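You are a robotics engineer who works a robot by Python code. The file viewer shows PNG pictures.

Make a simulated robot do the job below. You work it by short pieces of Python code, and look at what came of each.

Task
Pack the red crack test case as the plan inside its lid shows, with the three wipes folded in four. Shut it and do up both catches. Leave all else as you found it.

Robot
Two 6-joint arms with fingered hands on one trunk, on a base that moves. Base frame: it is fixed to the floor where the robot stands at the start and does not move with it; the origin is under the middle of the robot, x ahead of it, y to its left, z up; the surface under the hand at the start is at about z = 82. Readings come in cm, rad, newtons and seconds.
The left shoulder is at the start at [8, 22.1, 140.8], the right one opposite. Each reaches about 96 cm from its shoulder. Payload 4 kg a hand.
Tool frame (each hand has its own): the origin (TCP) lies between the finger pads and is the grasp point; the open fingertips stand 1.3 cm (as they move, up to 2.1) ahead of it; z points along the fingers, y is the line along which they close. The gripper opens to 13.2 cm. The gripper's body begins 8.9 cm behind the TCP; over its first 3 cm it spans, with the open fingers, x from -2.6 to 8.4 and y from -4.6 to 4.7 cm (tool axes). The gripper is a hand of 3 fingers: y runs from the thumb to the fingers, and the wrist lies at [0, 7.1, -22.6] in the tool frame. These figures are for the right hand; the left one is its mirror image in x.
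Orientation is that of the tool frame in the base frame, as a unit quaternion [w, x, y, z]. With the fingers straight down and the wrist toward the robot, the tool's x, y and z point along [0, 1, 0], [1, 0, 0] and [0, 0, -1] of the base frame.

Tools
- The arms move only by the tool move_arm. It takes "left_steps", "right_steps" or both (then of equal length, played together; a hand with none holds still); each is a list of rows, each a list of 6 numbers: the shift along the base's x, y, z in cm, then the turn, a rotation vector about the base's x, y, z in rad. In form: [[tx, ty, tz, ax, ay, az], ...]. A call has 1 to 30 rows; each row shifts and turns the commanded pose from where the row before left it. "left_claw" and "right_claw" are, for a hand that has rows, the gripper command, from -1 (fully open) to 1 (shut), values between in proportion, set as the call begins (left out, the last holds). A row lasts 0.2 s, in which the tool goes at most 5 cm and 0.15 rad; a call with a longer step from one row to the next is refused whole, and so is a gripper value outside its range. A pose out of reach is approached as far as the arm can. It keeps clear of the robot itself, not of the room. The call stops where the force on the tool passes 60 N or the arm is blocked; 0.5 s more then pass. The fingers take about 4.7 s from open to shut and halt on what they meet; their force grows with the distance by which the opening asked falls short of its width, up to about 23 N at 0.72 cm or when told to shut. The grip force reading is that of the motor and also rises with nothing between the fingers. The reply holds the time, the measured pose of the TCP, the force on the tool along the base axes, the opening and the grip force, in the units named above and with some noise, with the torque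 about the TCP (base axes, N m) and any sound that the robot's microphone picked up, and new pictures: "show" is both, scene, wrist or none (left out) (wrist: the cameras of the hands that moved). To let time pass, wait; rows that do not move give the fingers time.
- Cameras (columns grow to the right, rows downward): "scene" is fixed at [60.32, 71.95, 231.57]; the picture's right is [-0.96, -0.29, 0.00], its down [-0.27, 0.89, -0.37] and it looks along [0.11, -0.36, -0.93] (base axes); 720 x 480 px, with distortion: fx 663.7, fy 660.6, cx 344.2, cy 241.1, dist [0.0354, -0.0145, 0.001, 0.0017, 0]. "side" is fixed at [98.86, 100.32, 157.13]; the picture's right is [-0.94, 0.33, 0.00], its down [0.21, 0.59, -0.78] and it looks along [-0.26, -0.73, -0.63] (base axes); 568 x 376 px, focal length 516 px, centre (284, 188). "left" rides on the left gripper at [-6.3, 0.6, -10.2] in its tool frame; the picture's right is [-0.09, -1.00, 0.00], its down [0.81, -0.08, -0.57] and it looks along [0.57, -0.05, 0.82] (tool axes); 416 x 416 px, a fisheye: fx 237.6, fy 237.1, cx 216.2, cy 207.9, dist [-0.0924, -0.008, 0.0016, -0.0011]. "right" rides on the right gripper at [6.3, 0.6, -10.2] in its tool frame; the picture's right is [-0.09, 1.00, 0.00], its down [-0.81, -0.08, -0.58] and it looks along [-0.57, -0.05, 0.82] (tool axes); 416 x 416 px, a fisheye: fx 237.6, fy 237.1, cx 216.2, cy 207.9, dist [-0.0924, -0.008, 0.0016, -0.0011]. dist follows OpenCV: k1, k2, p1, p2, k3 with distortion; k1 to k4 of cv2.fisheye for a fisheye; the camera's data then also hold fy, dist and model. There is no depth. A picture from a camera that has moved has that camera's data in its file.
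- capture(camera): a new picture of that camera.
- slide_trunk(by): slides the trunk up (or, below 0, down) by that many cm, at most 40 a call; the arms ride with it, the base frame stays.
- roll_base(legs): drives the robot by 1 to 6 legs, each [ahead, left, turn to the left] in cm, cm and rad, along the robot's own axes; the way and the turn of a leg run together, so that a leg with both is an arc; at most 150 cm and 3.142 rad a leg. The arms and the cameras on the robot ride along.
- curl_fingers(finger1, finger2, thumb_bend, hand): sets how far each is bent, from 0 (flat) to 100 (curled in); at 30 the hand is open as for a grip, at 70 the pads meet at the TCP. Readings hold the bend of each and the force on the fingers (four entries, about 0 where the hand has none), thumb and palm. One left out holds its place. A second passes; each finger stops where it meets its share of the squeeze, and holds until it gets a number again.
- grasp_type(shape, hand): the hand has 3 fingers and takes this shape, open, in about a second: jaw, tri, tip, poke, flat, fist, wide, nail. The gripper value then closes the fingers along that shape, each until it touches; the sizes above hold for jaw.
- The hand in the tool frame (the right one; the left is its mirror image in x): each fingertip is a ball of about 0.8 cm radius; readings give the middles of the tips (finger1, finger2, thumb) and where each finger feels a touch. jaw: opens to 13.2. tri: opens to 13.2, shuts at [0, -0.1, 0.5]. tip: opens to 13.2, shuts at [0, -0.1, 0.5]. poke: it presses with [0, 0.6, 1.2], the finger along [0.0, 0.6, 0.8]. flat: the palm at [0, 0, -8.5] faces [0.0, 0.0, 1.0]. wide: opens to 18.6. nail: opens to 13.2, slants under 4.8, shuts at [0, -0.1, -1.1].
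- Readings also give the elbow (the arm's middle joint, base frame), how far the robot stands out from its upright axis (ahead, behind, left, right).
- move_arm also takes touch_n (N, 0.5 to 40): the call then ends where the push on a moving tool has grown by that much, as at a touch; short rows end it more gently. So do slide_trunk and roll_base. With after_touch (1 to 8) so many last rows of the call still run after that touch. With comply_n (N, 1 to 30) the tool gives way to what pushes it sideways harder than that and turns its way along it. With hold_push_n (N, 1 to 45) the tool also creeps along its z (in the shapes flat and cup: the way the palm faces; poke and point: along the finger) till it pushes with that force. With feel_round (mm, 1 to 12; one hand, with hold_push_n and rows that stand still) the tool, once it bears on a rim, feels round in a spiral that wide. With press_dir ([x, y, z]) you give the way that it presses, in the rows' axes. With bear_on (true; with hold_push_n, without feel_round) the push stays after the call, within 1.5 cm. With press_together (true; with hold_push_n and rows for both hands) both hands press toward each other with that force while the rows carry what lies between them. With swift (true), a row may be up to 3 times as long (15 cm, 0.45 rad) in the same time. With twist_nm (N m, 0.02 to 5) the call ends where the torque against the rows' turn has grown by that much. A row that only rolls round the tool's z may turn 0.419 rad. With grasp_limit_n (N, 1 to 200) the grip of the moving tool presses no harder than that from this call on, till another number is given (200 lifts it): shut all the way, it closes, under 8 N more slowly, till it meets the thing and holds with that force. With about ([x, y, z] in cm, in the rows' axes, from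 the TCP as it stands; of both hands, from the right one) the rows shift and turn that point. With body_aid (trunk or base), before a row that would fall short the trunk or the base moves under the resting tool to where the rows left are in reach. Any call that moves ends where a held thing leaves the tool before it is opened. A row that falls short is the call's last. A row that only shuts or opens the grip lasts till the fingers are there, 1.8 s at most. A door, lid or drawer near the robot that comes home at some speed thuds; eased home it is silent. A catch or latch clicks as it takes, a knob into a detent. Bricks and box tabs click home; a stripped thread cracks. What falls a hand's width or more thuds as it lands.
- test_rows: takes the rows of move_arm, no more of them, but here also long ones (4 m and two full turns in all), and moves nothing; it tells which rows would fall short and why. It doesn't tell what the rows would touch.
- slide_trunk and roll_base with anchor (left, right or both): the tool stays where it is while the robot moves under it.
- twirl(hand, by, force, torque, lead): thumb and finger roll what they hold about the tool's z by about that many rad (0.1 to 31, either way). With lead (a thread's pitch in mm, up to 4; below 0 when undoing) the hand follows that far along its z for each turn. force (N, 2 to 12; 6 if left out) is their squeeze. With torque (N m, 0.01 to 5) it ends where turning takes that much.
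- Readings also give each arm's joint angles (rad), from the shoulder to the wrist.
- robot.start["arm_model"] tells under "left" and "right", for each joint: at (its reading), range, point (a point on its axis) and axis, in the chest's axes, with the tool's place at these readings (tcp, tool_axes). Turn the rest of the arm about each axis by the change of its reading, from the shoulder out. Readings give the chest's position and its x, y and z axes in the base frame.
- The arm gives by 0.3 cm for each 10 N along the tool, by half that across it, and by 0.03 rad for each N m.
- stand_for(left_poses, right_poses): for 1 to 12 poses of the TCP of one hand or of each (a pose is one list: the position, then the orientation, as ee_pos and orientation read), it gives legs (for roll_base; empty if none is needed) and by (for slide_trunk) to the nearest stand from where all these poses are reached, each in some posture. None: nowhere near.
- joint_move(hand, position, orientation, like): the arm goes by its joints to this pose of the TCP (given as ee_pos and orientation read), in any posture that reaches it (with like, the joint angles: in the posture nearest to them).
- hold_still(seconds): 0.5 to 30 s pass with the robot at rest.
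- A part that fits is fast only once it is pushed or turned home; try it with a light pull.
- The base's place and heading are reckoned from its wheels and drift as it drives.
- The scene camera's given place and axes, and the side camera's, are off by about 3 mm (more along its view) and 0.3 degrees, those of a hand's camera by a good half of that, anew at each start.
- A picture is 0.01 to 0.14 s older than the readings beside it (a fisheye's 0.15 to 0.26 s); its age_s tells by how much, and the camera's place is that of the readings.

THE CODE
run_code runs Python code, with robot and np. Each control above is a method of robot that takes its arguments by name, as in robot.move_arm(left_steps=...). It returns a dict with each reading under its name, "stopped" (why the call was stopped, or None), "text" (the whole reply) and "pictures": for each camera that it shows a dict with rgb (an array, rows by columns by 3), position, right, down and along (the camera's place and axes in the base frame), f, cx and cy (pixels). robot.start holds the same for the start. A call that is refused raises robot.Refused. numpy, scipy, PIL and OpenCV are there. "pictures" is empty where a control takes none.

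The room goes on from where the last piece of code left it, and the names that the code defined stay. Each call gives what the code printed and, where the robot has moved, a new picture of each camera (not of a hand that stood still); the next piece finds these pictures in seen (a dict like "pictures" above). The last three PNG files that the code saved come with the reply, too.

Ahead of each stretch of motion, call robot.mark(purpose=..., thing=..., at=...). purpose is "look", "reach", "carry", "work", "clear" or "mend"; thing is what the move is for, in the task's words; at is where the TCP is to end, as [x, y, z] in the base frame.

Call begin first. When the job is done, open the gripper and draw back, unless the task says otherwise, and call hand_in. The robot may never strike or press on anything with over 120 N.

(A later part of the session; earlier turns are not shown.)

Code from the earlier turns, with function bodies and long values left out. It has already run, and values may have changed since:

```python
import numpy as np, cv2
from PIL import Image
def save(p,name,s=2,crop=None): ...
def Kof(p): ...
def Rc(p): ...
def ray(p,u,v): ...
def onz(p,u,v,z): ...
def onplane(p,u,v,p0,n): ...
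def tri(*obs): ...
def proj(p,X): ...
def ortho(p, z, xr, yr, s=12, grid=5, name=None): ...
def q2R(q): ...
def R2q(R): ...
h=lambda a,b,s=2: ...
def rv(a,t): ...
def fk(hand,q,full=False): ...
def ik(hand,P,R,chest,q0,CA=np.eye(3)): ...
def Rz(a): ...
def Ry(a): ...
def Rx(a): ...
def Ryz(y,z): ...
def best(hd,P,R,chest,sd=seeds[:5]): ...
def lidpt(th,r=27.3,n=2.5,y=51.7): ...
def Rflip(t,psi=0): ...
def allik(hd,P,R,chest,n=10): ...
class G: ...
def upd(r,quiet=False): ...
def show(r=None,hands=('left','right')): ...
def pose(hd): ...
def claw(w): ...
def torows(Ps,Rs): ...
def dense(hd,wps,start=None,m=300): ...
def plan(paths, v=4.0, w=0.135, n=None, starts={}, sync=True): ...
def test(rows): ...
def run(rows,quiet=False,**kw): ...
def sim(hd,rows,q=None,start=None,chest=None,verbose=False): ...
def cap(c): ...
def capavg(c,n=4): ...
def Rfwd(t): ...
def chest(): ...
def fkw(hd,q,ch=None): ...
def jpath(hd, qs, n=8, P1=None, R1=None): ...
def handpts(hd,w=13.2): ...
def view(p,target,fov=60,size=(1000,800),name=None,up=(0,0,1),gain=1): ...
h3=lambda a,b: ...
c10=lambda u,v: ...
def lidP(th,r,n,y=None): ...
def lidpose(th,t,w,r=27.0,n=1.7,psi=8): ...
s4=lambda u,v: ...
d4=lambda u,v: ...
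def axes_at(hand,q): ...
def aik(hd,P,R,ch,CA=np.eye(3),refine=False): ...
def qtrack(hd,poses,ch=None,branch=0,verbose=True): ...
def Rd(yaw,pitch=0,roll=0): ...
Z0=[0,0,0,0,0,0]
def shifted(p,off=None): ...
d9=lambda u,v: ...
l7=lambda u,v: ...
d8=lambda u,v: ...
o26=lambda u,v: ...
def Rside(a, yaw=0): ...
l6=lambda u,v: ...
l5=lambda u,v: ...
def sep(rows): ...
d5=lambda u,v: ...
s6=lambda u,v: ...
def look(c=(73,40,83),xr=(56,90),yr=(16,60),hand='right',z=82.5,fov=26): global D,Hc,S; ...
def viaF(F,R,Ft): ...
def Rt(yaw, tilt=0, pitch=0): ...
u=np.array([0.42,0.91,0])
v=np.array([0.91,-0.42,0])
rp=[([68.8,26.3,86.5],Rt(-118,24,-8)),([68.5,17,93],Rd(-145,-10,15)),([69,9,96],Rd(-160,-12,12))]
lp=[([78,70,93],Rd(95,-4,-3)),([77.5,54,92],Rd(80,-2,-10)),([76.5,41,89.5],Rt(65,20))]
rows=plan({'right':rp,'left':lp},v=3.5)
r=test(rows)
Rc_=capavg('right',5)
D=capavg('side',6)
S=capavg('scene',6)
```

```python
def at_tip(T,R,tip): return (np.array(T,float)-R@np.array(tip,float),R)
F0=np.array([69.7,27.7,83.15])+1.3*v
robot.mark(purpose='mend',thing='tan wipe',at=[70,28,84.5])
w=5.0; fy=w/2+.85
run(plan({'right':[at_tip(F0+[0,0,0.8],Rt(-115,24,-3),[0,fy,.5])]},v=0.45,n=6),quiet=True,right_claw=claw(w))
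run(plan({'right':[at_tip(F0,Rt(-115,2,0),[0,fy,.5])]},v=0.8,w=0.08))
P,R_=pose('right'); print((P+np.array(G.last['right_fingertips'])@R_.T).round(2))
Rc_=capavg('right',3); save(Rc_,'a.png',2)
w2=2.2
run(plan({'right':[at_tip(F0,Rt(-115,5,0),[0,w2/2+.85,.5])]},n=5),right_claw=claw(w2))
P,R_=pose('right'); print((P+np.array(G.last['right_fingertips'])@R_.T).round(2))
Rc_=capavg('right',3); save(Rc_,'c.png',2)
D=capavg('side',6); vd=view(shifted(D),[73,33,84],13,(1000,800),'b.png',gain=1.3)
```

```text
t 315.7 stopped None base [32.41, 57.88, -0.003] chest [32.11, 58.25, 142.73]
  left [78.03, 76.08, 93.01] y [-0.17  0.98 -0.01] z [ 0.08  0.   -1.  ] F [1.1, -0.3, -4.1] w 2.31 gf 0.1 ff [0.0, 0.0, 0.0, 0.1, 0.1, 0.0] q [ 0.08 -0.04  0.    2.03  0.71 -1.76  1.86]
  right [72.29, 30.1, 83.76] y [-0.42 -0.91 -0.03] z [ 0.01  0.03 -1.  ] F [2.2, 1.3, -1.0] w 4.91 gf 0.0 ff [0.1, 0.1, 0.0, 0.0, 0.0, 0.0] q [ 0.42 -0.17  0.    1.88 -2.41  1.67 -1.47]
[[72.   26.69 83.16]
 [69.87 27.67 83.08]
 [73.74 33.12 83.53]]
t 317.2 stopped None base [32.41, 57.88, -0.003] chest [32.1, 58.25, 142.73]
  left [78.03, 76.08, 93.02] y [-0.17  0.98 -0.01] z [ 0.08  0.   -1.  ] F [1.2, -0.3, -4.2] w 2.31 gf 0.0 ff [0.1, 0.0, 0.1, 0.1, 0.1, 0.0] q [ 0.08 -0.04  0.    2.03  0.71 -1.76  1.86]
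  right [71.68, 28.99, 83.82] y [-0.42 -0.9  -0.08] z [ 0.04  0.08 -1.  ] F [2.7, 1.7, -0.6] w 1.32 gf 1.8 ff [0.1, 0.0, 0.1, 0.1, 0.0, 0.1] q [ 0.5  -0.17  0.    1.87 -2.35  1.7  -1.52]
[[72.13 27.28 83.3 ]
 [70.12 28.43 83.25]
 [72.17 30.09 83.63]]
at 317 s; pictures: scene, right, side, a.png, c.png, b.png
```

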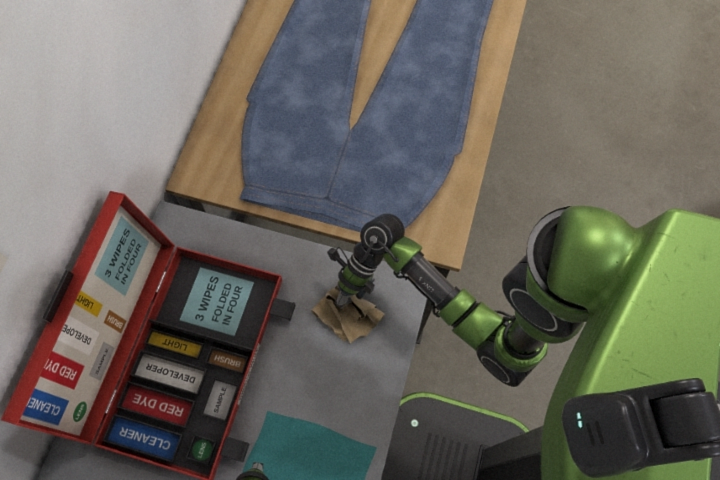

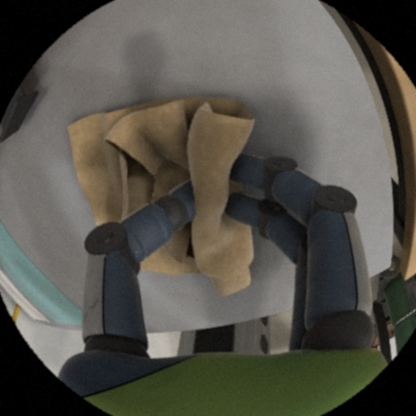

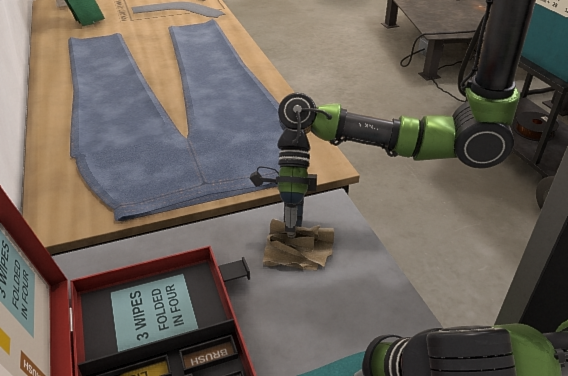

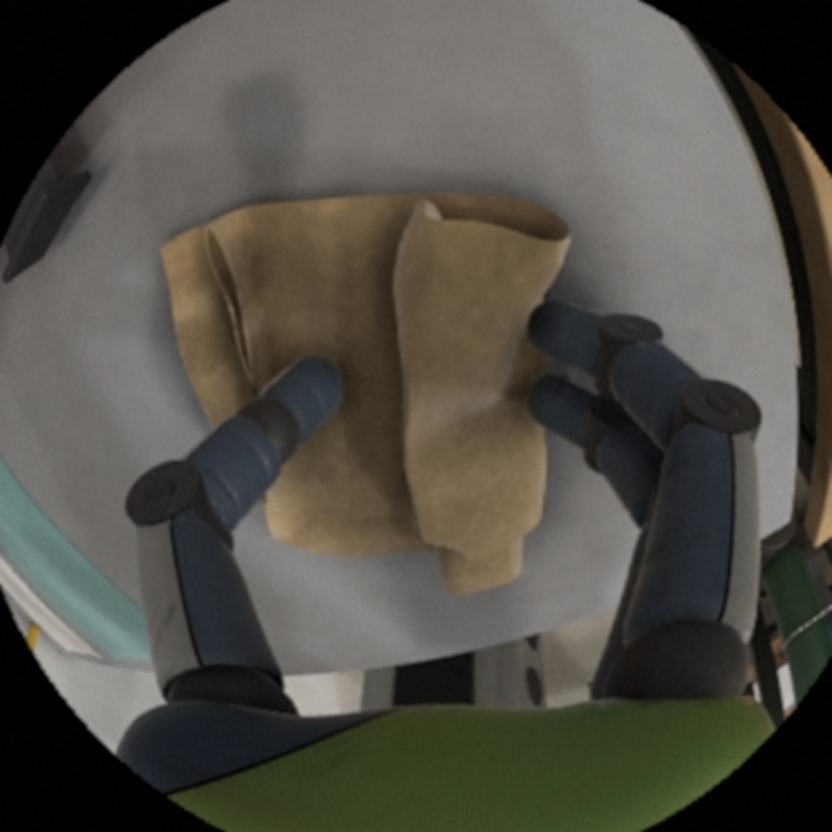

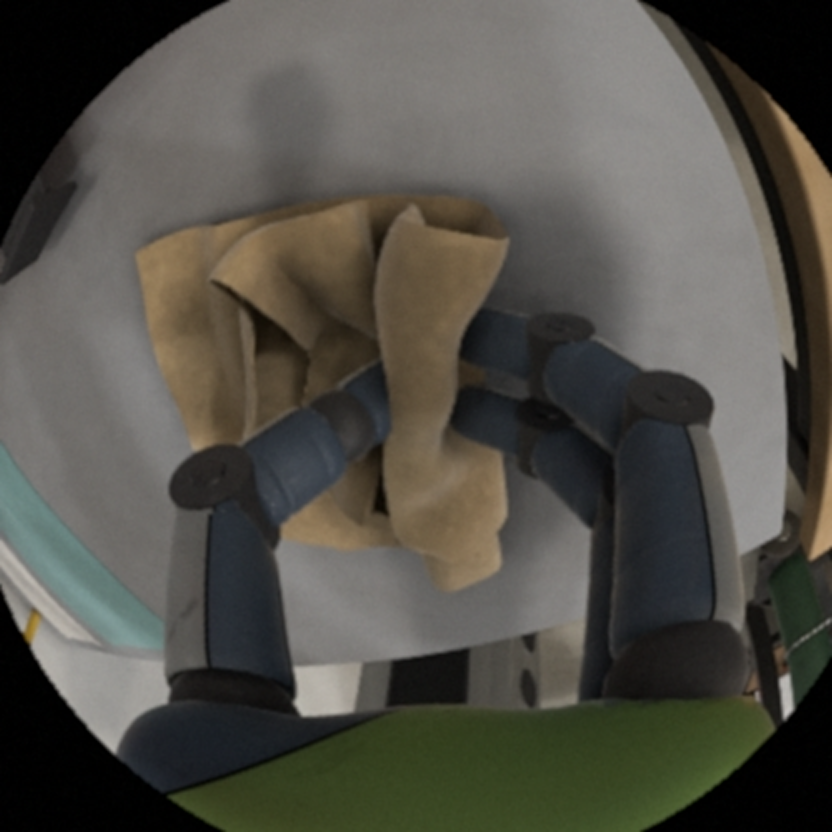

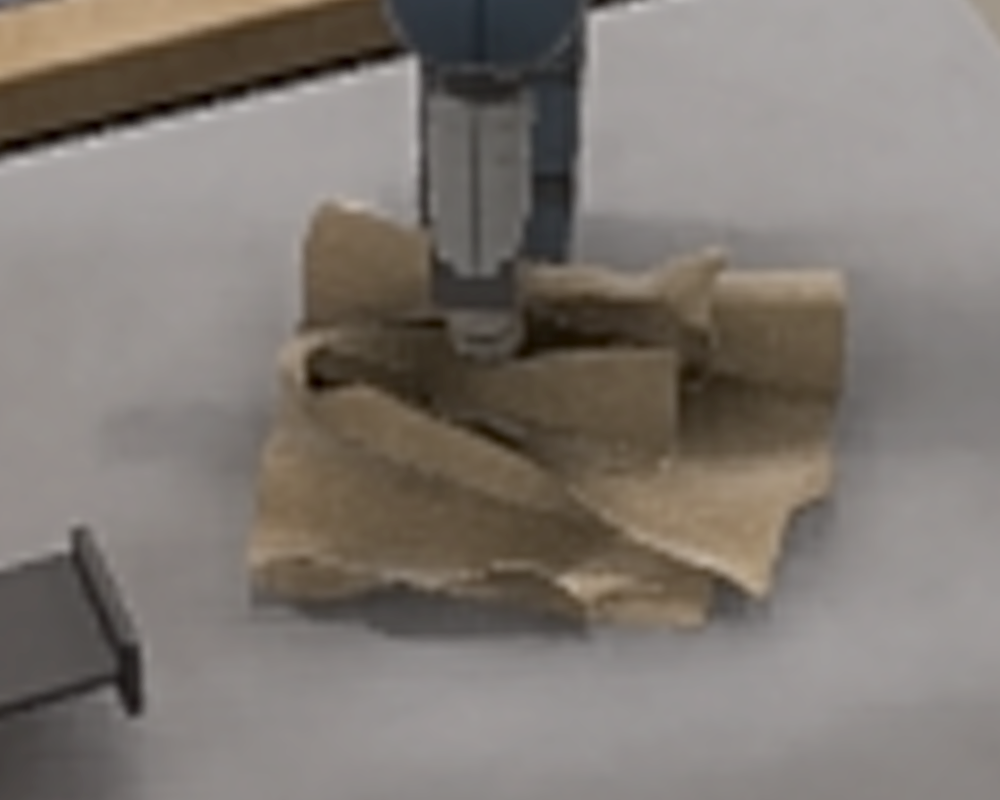

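```python
r=upd(robot.curl_fingers(finger1=30,finger2=30,hand='right'),True); print(r['right_fingertips'])
Tt=np.array(r['right_fingertips'][2]); P,R_=pose('right'); T0=P+R_@Tt; print(T0)
sw=[at_tip(T0+[0,0,1.3]-0.6*u,Rt(-115,-4,-2),Tt),at_tip(T0+[0,0,1.7]-2.8*u,Rt(-115,-10,-4),Tt),at_tip(T0+[0,0,0.9]-5*u,Rt(-115,-12,-4),Tt),at_tip(T0+[0,0,0.0]-6.3*u,Rt(-115,-12,-4),Tt)]
qtrack('right',sw,branch=1)
rows=plan({'right':sw},v=1.0,w=0.06)
r=test(rows)
if 'every row is in reach' in r['text']:
    run(rows)
    Rc_=capavg('right',3); save(Rc_,'c.png',2)
    D=capavg('side',6); vd=view(shifted(D),[72,31,84],13,(1000,800),'b.png',gain=1.3)
```

```text
[[1.21, 6.7, 0.65], [-1.2, 6.53, 0.62], [0.02, -1.32, 0.46]]
[72.28 30.17 83.57]
    [71.4 28.5 85.4] [ 0.41 -0.18  0.    1.95 -2.5   1.69 -1.45] marg 0.32 (j5)
    [70.5 26.5 85.9] [ 0.41 -0.2   0.    1.99 -2.59  1.7  -1.46] marg 0.28 (j4)
    [69.6 24.5 85.2] [ 0.45 -0.2   0.    1.97 -2.62  1.71 -1.52] marg 0.24 (j4)
    [69.1 23.4 84.3] [ 0.5  -0.2   0.    1.95 -2.62  1.7  -1.57] marg 0.25 (j4)
TEST 14 rows: every row is in reach
right fingertips at the last pose, as now bent (base frame): [[67.3, 16.8, 84.8], [65.2, 17.9, 84.7], [69.6, 24.4, 83.5]]
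t 322.0 stopped None base [32.41, 57.88, -0.003] chest [32.09, 58.24, 142.73]
  left [78.03, 76.08, 93.02] y [-0.17  0.98 -0.01] z [ 0.08  0.   -1.  ] F [0.9, -0.6, -4.0] w 2.31 gf 0.0 ff [0.0, 0.1, 0.1, 0.0, 0.0, 0.0] q [ 0.08 -0.04  0.    2.03  0.71 -1.76  1.86]
  right [69.03, 23.34, 84.12] y [-0.42 -0.89  0.18] z [-0.02 -0.19 -0.98] F [2.8, 1.1, -1.2] w 7.28 gf 0.1 ff [0.1, 0.1, 0.0, 0.0, 0.0, 0.1] q [ 0.51 -0.21  0.    1.96 -2.61  1.71 -1.58]
at 322 s; pictures: scene, right, side, c.png, b.png
```

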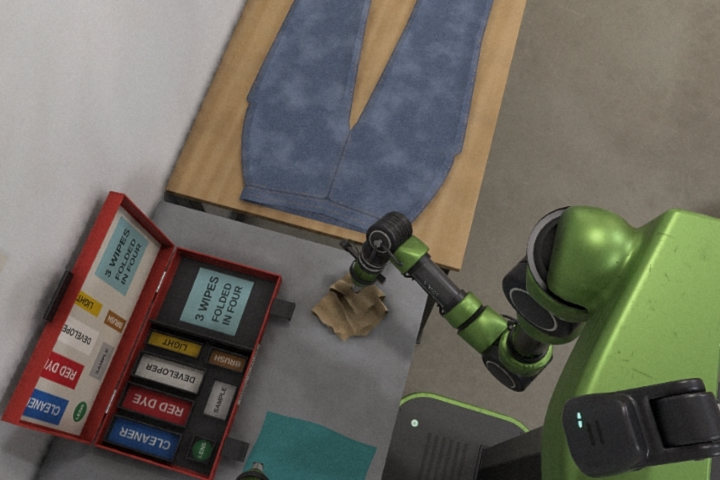

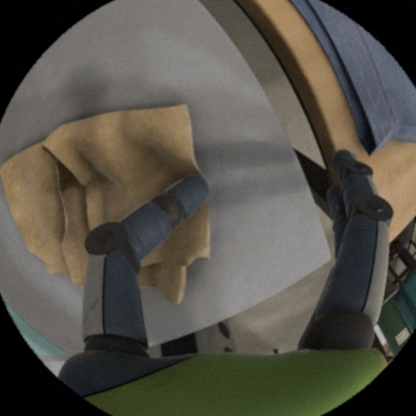

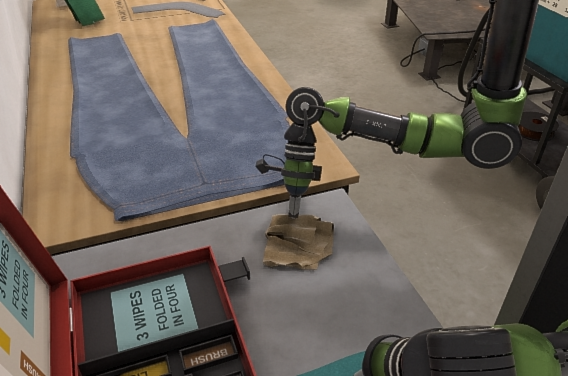

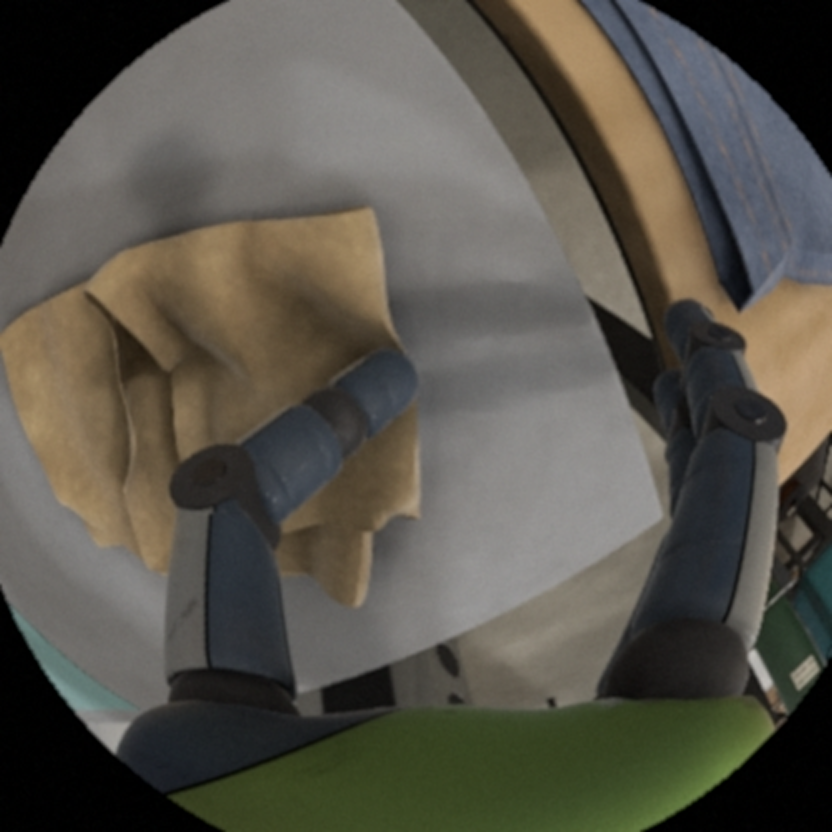

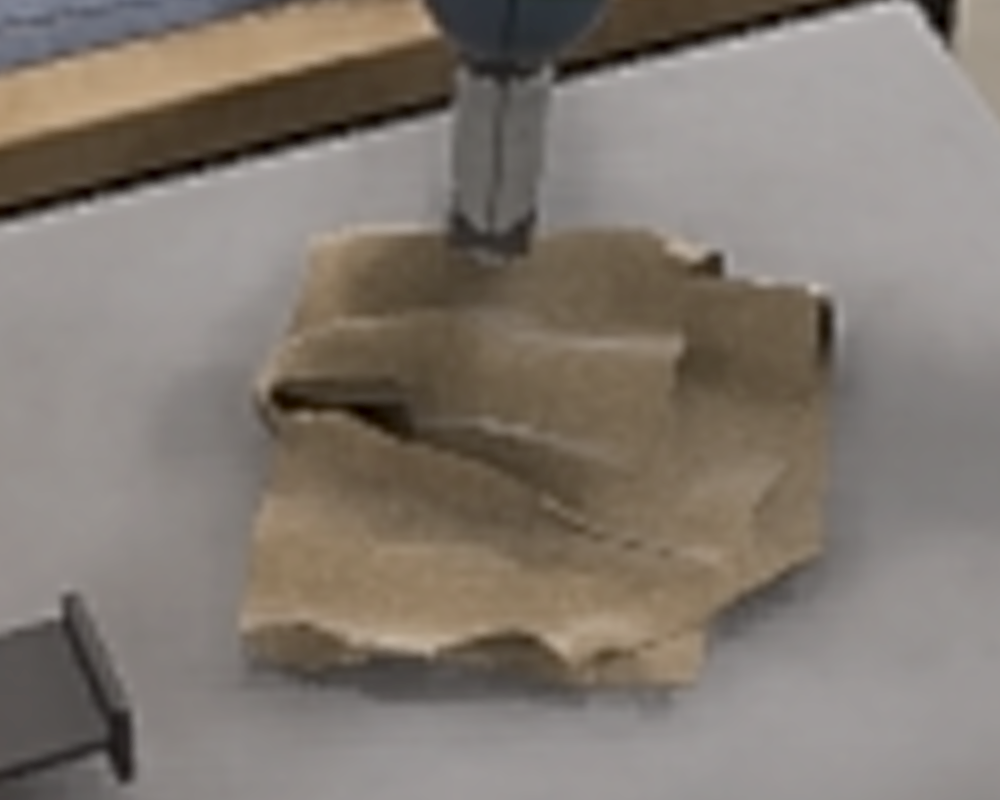

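```python
robot.mark(purpose='clear',thing='tan wipe',at=[72,28,92])
run(plan({'right':[([69,23.3,88],Rt(-115,-8,-5)),([72,28,92],Rt(-110,0,-7))]},v=2.5))
Rc_=capavg('right',6); save(Rc_,'c.png',2); ortho(Rc_,83.0,(58,86),(18,46),32,2,'a.png')
D=capavg('side',6); vd=view(shifted(D),[72,31,83],13,(1000,800),'b.png',gain=1.3)
```

```text
t 324.0 stopped None base [32.41, 57.88, -0.003] chest [32.1, 58.25, 142.73]
  left [78.03, 76.08, 93.02] y [-0.17  0.98 -0.01] z [ 0.08  0.   -1.  ] F [0.2, -0.5, -4.0] w 2.31 gf 0.0 ff [0.0, 0.0, 0.0, 0.1, 0.0, 0.1] q [ 0.08 -0.04  0.    2.03  0.71 -1.76  1.86]
  right [72.03, 27.98, 92.03] y [-0.34 -0.94 -0.04] z [ 0.12 -0.   -0.99] F [2.2, 1.2, -1.5] w 7.28 gf 0.0 ff [0.0, 0.1, 0.0, 0.0, 0.1, 0.1] q [ 0.5  -0.17  0.    2.12 -2.36  1.86 -1.5 ]
at 324 s; pictures: scene, right, side, c.png, a.png, b.png
```

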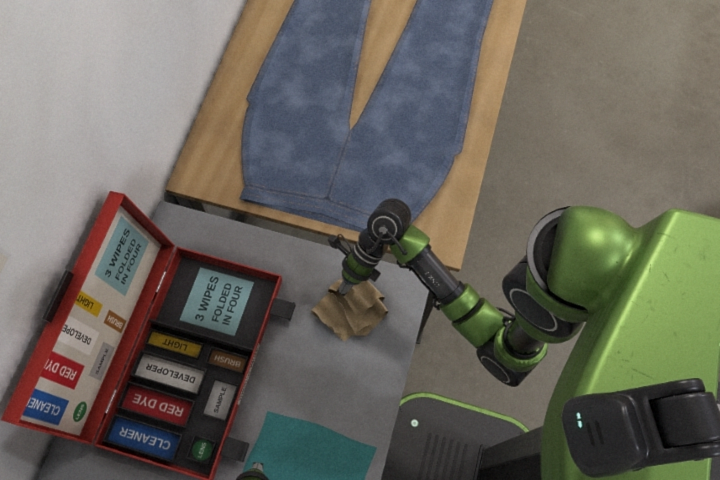

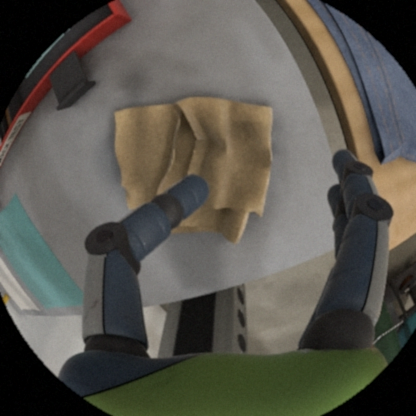

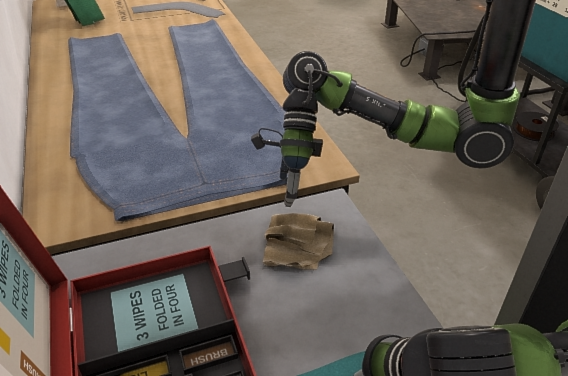

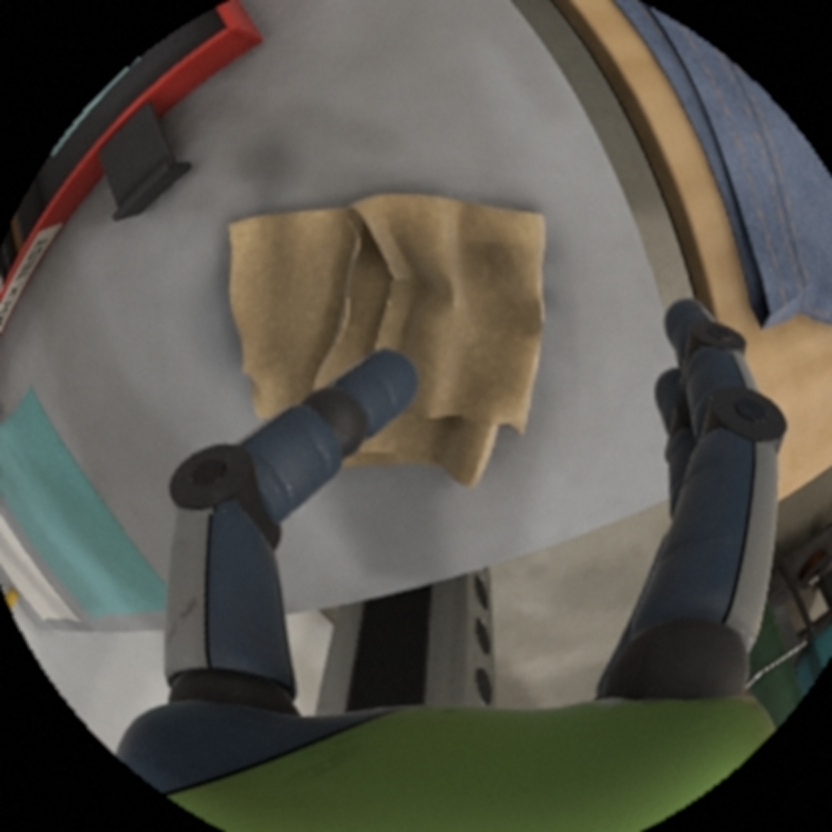

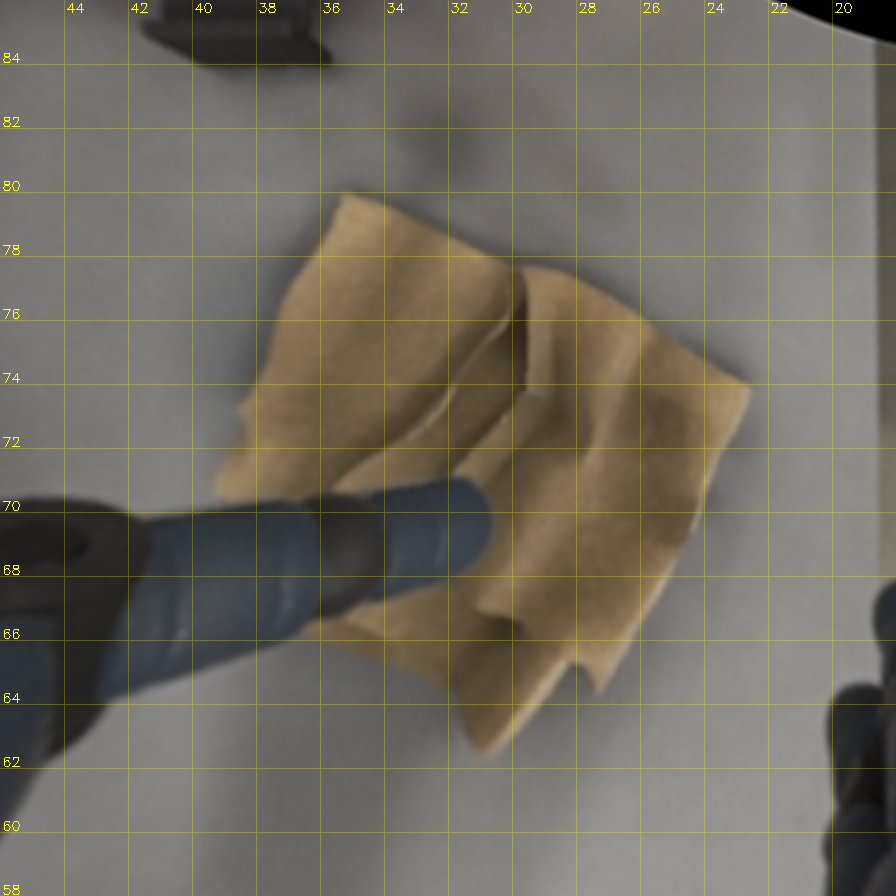

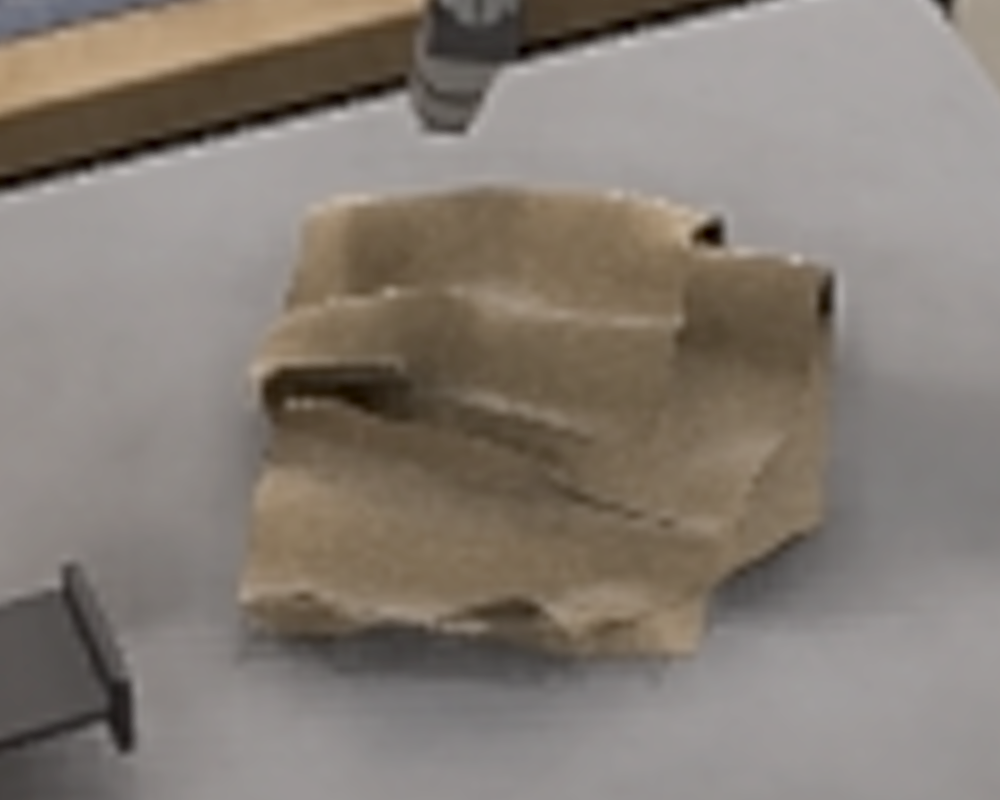

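```python
def two(x,yc,z,span,pitch=0,dx=0.2,yl=90,yr=-90):
    return ([x+dx,yc+span/2,z],Rd(yl,pitch)),([x-dx,yc-span/2,z],Rd(yr,pitch))
seq=[two(80.7,71.4,83.5,18.4),two(80.2,70.5,92,16.2,-3,yl=93,yr=-93),two(79.5,67,101,16.2,-9,yl=96,yr=-96),two(80.5,65.5,107,16.2,-13,yl=96,yr=-96),two(74,65.5,99.5,16.2,-12,yl=94,yr=-94),two(66.5,65.5,93.3,16.2,-10),two(73,65.5,91,16.2,-3),two(78.5,65.5,84.5,16.2,0)]
qtrack('left',[s[0] for s in seq]); qtrack('right',[s[1] for s in seq],branch=1)
lp=[([79.5,78.5,91],Rd(95,-3)),([80.9,80.6,87],Rd(90,0))]
rp=[([76,45,94],Rd(-98,-4)),([80.5,62.2,87],Rd(-90,0))]
rows=plan({'left':lp,'right':rp},v=3.5); print(sep(rows)); r=test(rows)
```

```text
[80.9 80.6 83.5] [ 0.18  0.1   0.    1.59  0.7  -1.77  1.51] marg 0.23 (j5)
    [80.4 78.6 92. ] [ 0.14  0.07  0.    1.87  0.74 -1.87  1.72] marg 0.14 (j5)
    [ 79.7  75.1 101. ] [ 0.06  0.06  0.    2.15  0.76 -1.9   1.94] marg 0.10 (j5)
    [ 80.7  73.6 107. ] [ 0.01  0.15  0.    2.25  0.77 -1.96  2.05] marg 0.05 (j5)
    [74.2 73.6 99.5] [ 0.02 -0.13  0.    2.3   0.73 -1.84  1.87] marg 0.17 (j5)
    [66.7 73.6 93.3] [ 0.02 -0.37  0.    2.32  0.71 -1.74  1.69] marg 0.25 (j3)
    [73.2 73.6 91. ] [ 0.02 -0.13  0.    2.05  0.72 -1.81  1.76] marg 0.20 (j5)
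    [78.7 73.6 84.5] [ 0.01  0.02  0.    1.7   0.71 -1.7   1.67] marg 0.31 (j5)
    [80.5 62.2 83.5] [-0.44  0.19  0.    1.47 -2.5   1.37 -1.17] marg 0.36 (j4)
    [80.  62.4 92. ] [-0.46  0.17  0.    1.75 -2.57  1.5  -0.99] marg 0.30 (j4)
    [ 79.3  58.9 101. ] [-0.42  0.14  0.    2.06 -2.61  1.66 -0.91] marg 0.26 (j4)
    [ 80.3  57.4 107. ] [-0.39  0.2   0.    2.17 -2.6   1.78 -0.88] marg 0.23 (j5)
    [73.8 57.4 99.5] [-0.46 -0.05  0.    2.22 -2.63  1.61 -0.95] marg 0.23 (j4)
    [66.3 57.4 93.3] [-0.56 -0.26  0.    2.24 -2.64  1.45 -1.  ] marg 0.22 (j4)
    [72.8 57.4 91. ] [-0.42 -0.06  0.    1.98 -2.53  1.56 -1.06] marg 0.33 (j4)
    [78.3 57.4 84.5] [-0.35  0.08  0.    1.64 -2.49  1.47 -1.2 ] marg 0.37 (j4)
[47.04 44.46 41.91 39.39 36.89 34.43 31.98 29.52 27.06 24.59 22.13 19.71 18.4 ]
TEST 13 rows: every row is in reach
left fingertips at the last pose, as now bent (base frame): [[82.1, 82.6, 86.5], [79.7, 82.6, 86.5], [80.9, 78.5, 86.6]]
right fingertips at the last pose, as now bent (base frame): [[81.7, 54.8, 86.5], [79.3, 54.8, 86.5], [80.5, 63.5, 86.6]]
at 324 s; pictures: scene, side
```

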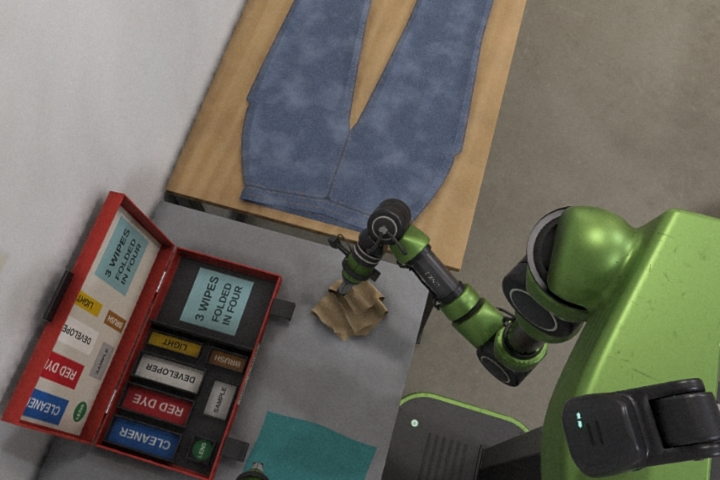

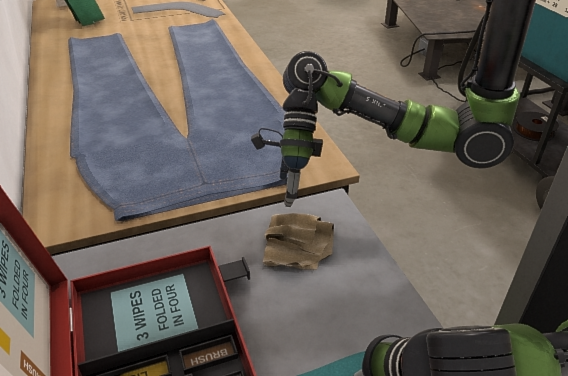

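```python
robot.mark(purpose='reach',thing='teal wipe',at=[80.5,62.2,83.5])
run(rows,left_claw=claw(2.6),right_claw=claw(2.6))
Lc=capavg('left',4); Rc_=capavg('right',4)
def marks(im,pts,xr,yr,s):
    for x,y in pts: cv2.circle(im,(int((yr[1]-y)*s),int((xr[1]-x)*s)),int(.8*s),(255,0,0),1)
    return im
def tips_at(hd,P,R): return (np.array(P)+np.array(G.last[hd+'_fingertips'])@R.T)
def hover_check(Lp,Rp,z=82.15):
    ims=[]
    for hd,pic,(P,R) in (('left',Lc,Lp),('right',Rc_,Rp)):
        xr=(round(P[0])-7,round(P[0])+6); yr=(round(P[1])-7,round(P[1])+7)
        ims.append(marks(ortho(pic,z,xr,yr,40,1),tips_at(hd,P,R)[:,:2],xr,yr,40))
    Image.fromarray(np.hstack(ims)).save('a.png')
hover_check(pose('left'),pose('right'))
```

```text
t 327.4 stopped None base [32.41, 57.88, -0.003] chest [32.19, 58.35, 142.73]
  left [80.93, 80.58, 86.98] y [ 0.  1. -0.] z [ 0.01 -0.   -1.  ] F [0.6, -1.1, -3.2] w 2.46 gf 0.1 ff [0.1, 0.0, 0.0, 0.0, 0.1, 0.0] q [ 0.18  0.09  0.    1.7   0.72 -1.85  1.58]
  right [80.5, 62.26, 86.99] y [-0. -1. -0.] z [-0.  0. -1.] F [3.0, 1.9, -1.4] w 2.55 gf 0.1 ff [0.1, 0.0, 0.0, 0.1, 0.1, 0.0] q [-0.44  0.18  0.    1.59 -2.51  1.46 -1.1 ]
at 327 s; pictures: scene, right, left, side, a.png
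```

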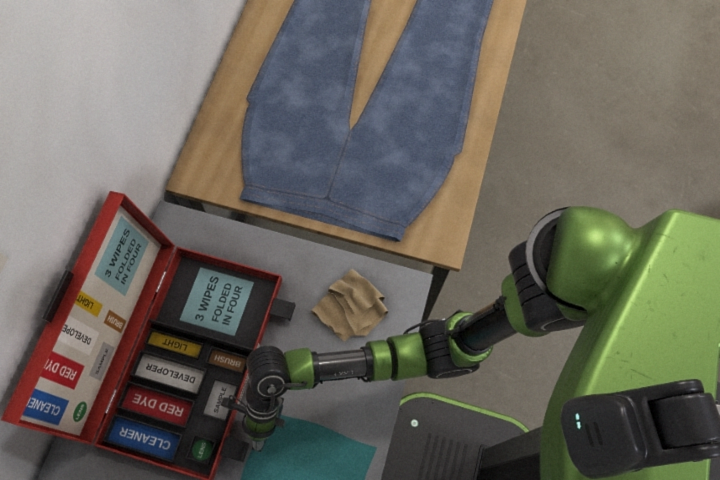

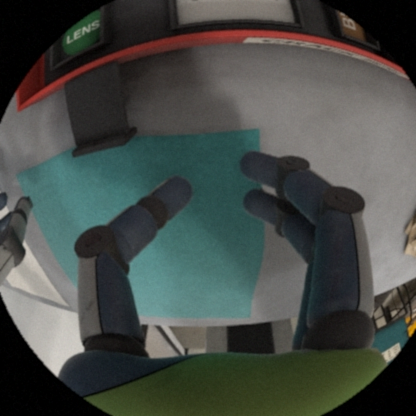

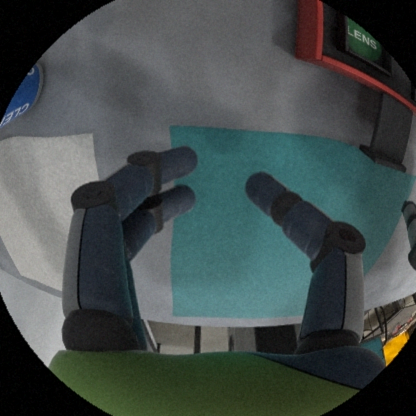

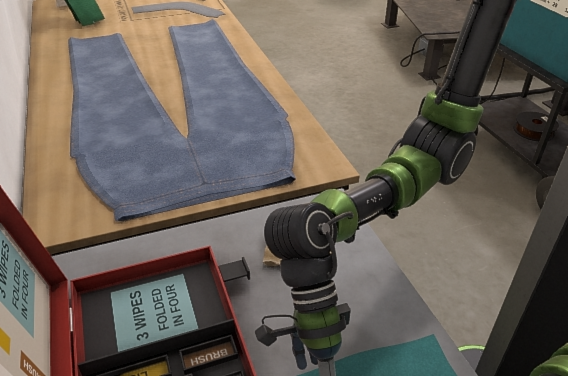

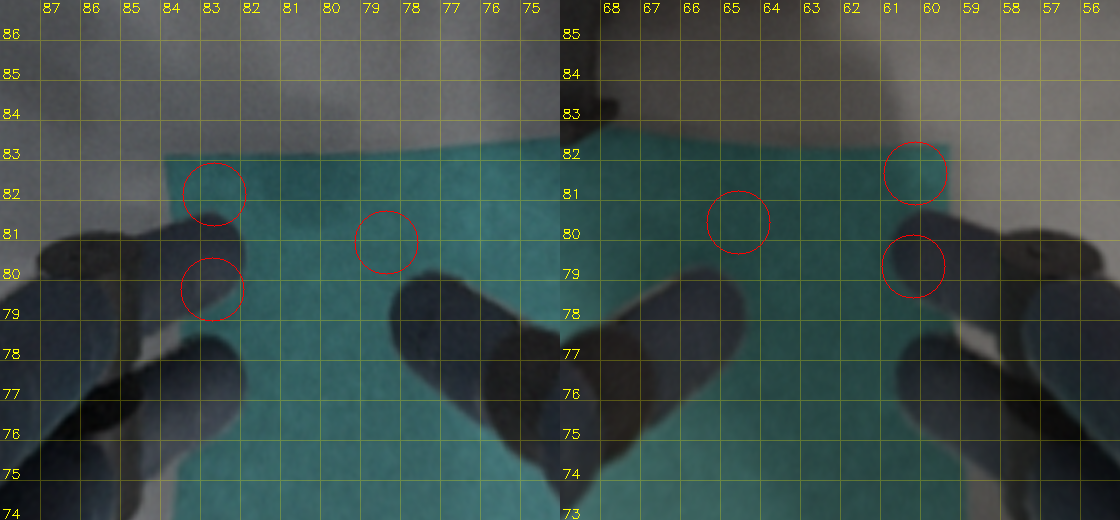

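```python
run(plan({'left':[([80.9,80.5,83.9],Rd(90,0))],'right':[([80.2,62.45,83.9],Rd(-90,0))]},v=1.5),quiet=True)
robot.mark(purpose='work',thing='teal wipe',at=[80,57.4,107])
upd(robot.move_arm(left_steps=[Z0]*4,right_steps=[Z0]*4,hold_push_n=5))
upd(robot.move_arm(left_steps=[[0,-.25,0,0,0,0]]*4,right_steps=[[0,.25,0,0,0,0]]*4,hold_push_n=5,left_claw=1,right_claw=1))
print(G.last['left_fingertips'],G.last['right_fingertips'])
a,b=two(80.4,71.4,87,15.8,0,dx=0.3)
rows=plan({'left':[a],'right':[b]},v=1.2); r=test(rows)
if 'every row is in reach' in r['text']:
    run(rows); print(G.last['left_fingertips'],G.last['right_fingertips'])
    Lc=capavg('left',3); Rc_=capavg('right',3); save(np.hstack([Lc['rgb'],Rc_['rgb']]),'a.png',1.6)
```

```text
t 330.1 stopped None base [32.41, 57.87, -0.003] chest [31.94, 58.28, 142.75]
  left [80.89, 80.51, 83.46] y [0.   1.   0.01] z [ 0.01  0.01 -1.  ] F [-0.6, -0.3, 8.0] w 2.74 gf 0.1 ff [0.0, 0.1, 0.0, 0.0, 0.1, 0.0] q [ 0.18  0.09  0.    1.61  0.7  -1.77  1.51]
  right [80.17, 62.37, 83.4] y [ 0. -1. -0.] z [ 0.  0. -1.] F [2.5, 1.0, 8.0] w 2.7 gf 0.0 ff [0.1, 0.0, 0.0, 0.0, 0.0, 0.1] q [-0.44  0.17  0.    1.49 -2.5   1.37 -1.17]
t 331.5 stopped None base [32.41, 57.88, -0.003] chest [32.03, 58.28, 142.74]
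  left [80.92, 79.46, 83.55] y [0. 1. 0.] z [ 0.01  0.   -1.  ] F [0.3, -0.4, 7.3] w 0.0 gf 0.1 ff [0.0, 0.1, 0.0, 0.0, 0.0, 0.0] q [ 0.15  0.08  0.    1.62  0.7  -1.76  1.53]
  right [80.23, 63.36, 83.45] y [ 0.   -1.   -0.01] z [ 0.    0.01 -1.  ] F [2.7, 1.5, 4.5] w 0.0 gf 0.0 ff [0.0, 0.1, 0.0, 0.0, 0.0, 0.0] q [-0.46  0.18  0.    1.48 -2.51  1.35 -1.15]
[[-1.16, 0.63, 0.55], [1.18, 0.58, 0.58], [0.06, -1.04, 0.4]] [[1.24, 0.52, 0.42], [-1.21, 0.51, 0.42], [-0.1, -1.11, 0.41]]
TEST 3 rows: every row is in reach
left fingertips at the last pose, as now bent (base frame): [[81.8, 79.7, 86.0], [79.4, 79.8, 86.0], [80.6, 78.2, 86.1]]
right fingertips at the last pose, as now bent (base frame): [[81.2, 63.1, 86.1], [78.8, 63.1, 86.1], [80.0, 64.7, 86.3]]
t 333.0 stopped None base [32.41, 57.88, -0.003] chest [32.22, 58.36, 142.73]
  left [80.65, 79.35, 86.57] y [-0.01  1.    0.  ] z [-0.01 -0.   -1.  ] F [0.8, -1.0, -4.3] w 0.0 gf 23.3 ff [0.0, 0.1, 0.0, 0.1, 0.1, 0.0] q [ 0.15  0.08  0.    1.71  0.72 -1.83  1.61]
  right [80.09, 63.47, 86.65] y [ 0.   -1.    0.01] z [ 0.   -0.01 -1.  ] F [3.1, 2.5, -1.3] w 0.0 gf 23.2 ff [0.0, 0.0, 0.1, 0.1, 0.0, 0.1] q [-0.47  0.18  0.    1.58 -2.53  1.43 -1.09]
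[[-1.22, 0.26, 0.4], [1.19, 0.34, 0.53], [0.02, -0.8, 0.32]] [[1.2, 0.3, 0.48], [-1.2, 0.36, 0.55], [-0.1, -1.11, 0.41]]
at 334 s; pictures: scene, right, left, side, a.png
```

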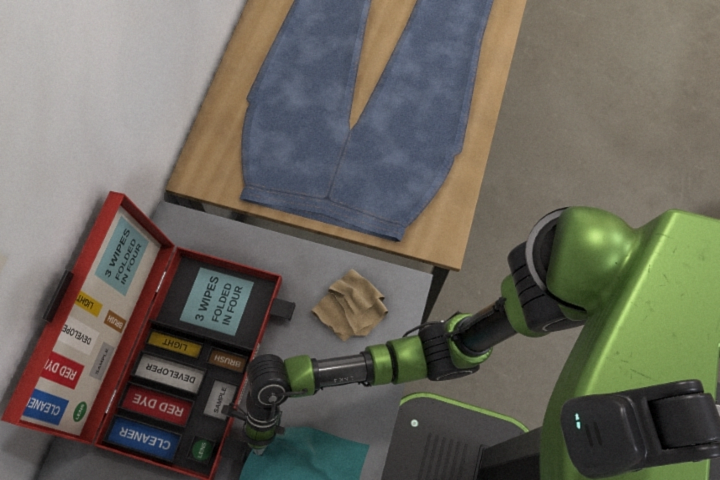

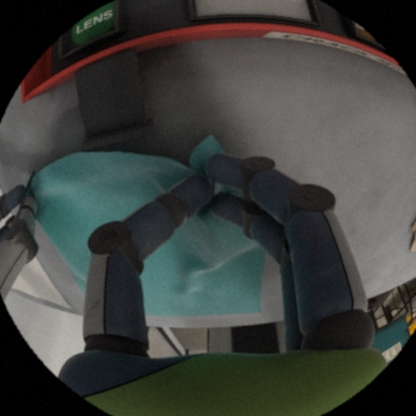

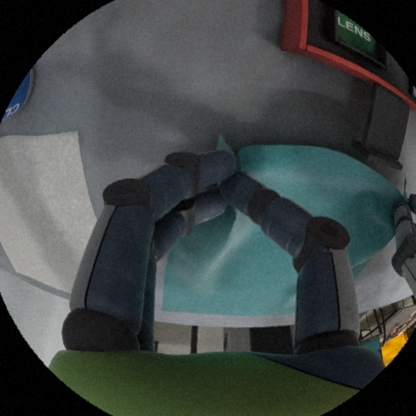

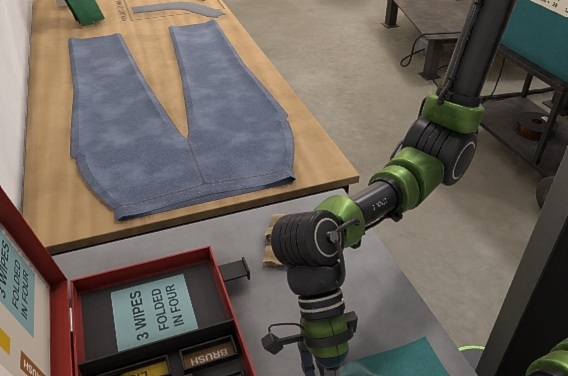

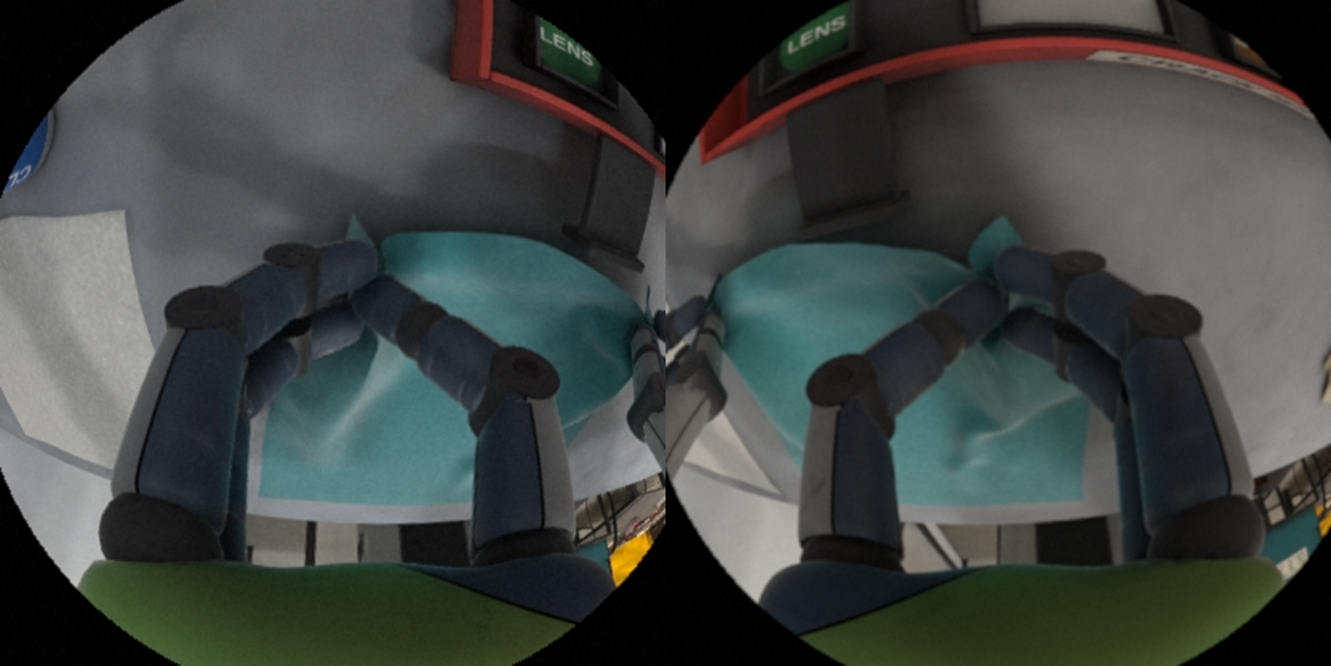

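```python
SP=15.9
seq=[two(80.0,70.3,93,SP,-4,0.2,93,-93),two(79.8,67,101,SP,-9,0.1,96,-96),two(80.5,65.5,107,SP,-14,0,96,-96)]
def run2(seq,**kw):
    v_=kw.pop('v',2.5)
    rows=plan({'left':[s[0] for s in seq],'right':[s[1] for s in seq]},v=v_,w=0.1); r=test(rows)
    if 'every row is in reach' in r['text']:
        run(rows,**kw); print(G.last['left_fingertips'],G.last['right_fingertips']); return True
if run2(seq):
    Lc=capavg('left',3); Rc_=capavg('right',3); save(np.hstack([Lc['rgb'],Rc_['rgb']]),'a.png',1.6)
    D=capavg('side',4); save(D,'b.png',3,(200,120,500,376))
```

```text
TEST 10 rows: every row is in reach
left fingertips at the last pose, as now bent (base frame): [[81.7, 73.7, 106.9], [79.4, 73.6, 106.2], [80.6, 72.6, 106.8]]
right fingertips at the last pose, as now bent (base frame): [[81.7, 57.2, 106.8], [79.4, 57.4, 106.2], [80.7, 58.7, 106.7]]
t 340.9 stopped None base [32.41, 57.88, -0.003] chest [32.18, 58.32, 142.73]
  left [80.51, 73.44, 107.02] y [-0.1   0.99 -0.02] z [ 0.24  0.   -0.97] F [0.4, -0.2, -4.0] w 0.0 gf 22.7 ff [0.1, 0.1, 0.1, 0.0, 0.1, 0.1] q [ 0.    0.13  0.    2.28  0.76 -1.95  2.05]
  right [80.46, 57.57, 107.0] y [-0.1  -0.99 -0.02] z [ 0.24 -0.   -0.97] F [2.2, 1.4, -1.1] w 0.0 gf 22.9 ff [0.0, 0.0, 0.1, 0.0, 0.0, 0.1] q [-0.4   0.19  0.    2.2  -2.62  1.77 -0.89]
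[[-1.22, 0.26, 0.4], [1.17, 0.39, 0.44], [0.02, -0.8, 0.32]] [[1.2, 0.3, 0.48], [-1.2, 0.36, 0.55], [-0.1, -1.11, 0.41]]
at 343 s; pictures: scene, right, left, side, a.png, b.png
```

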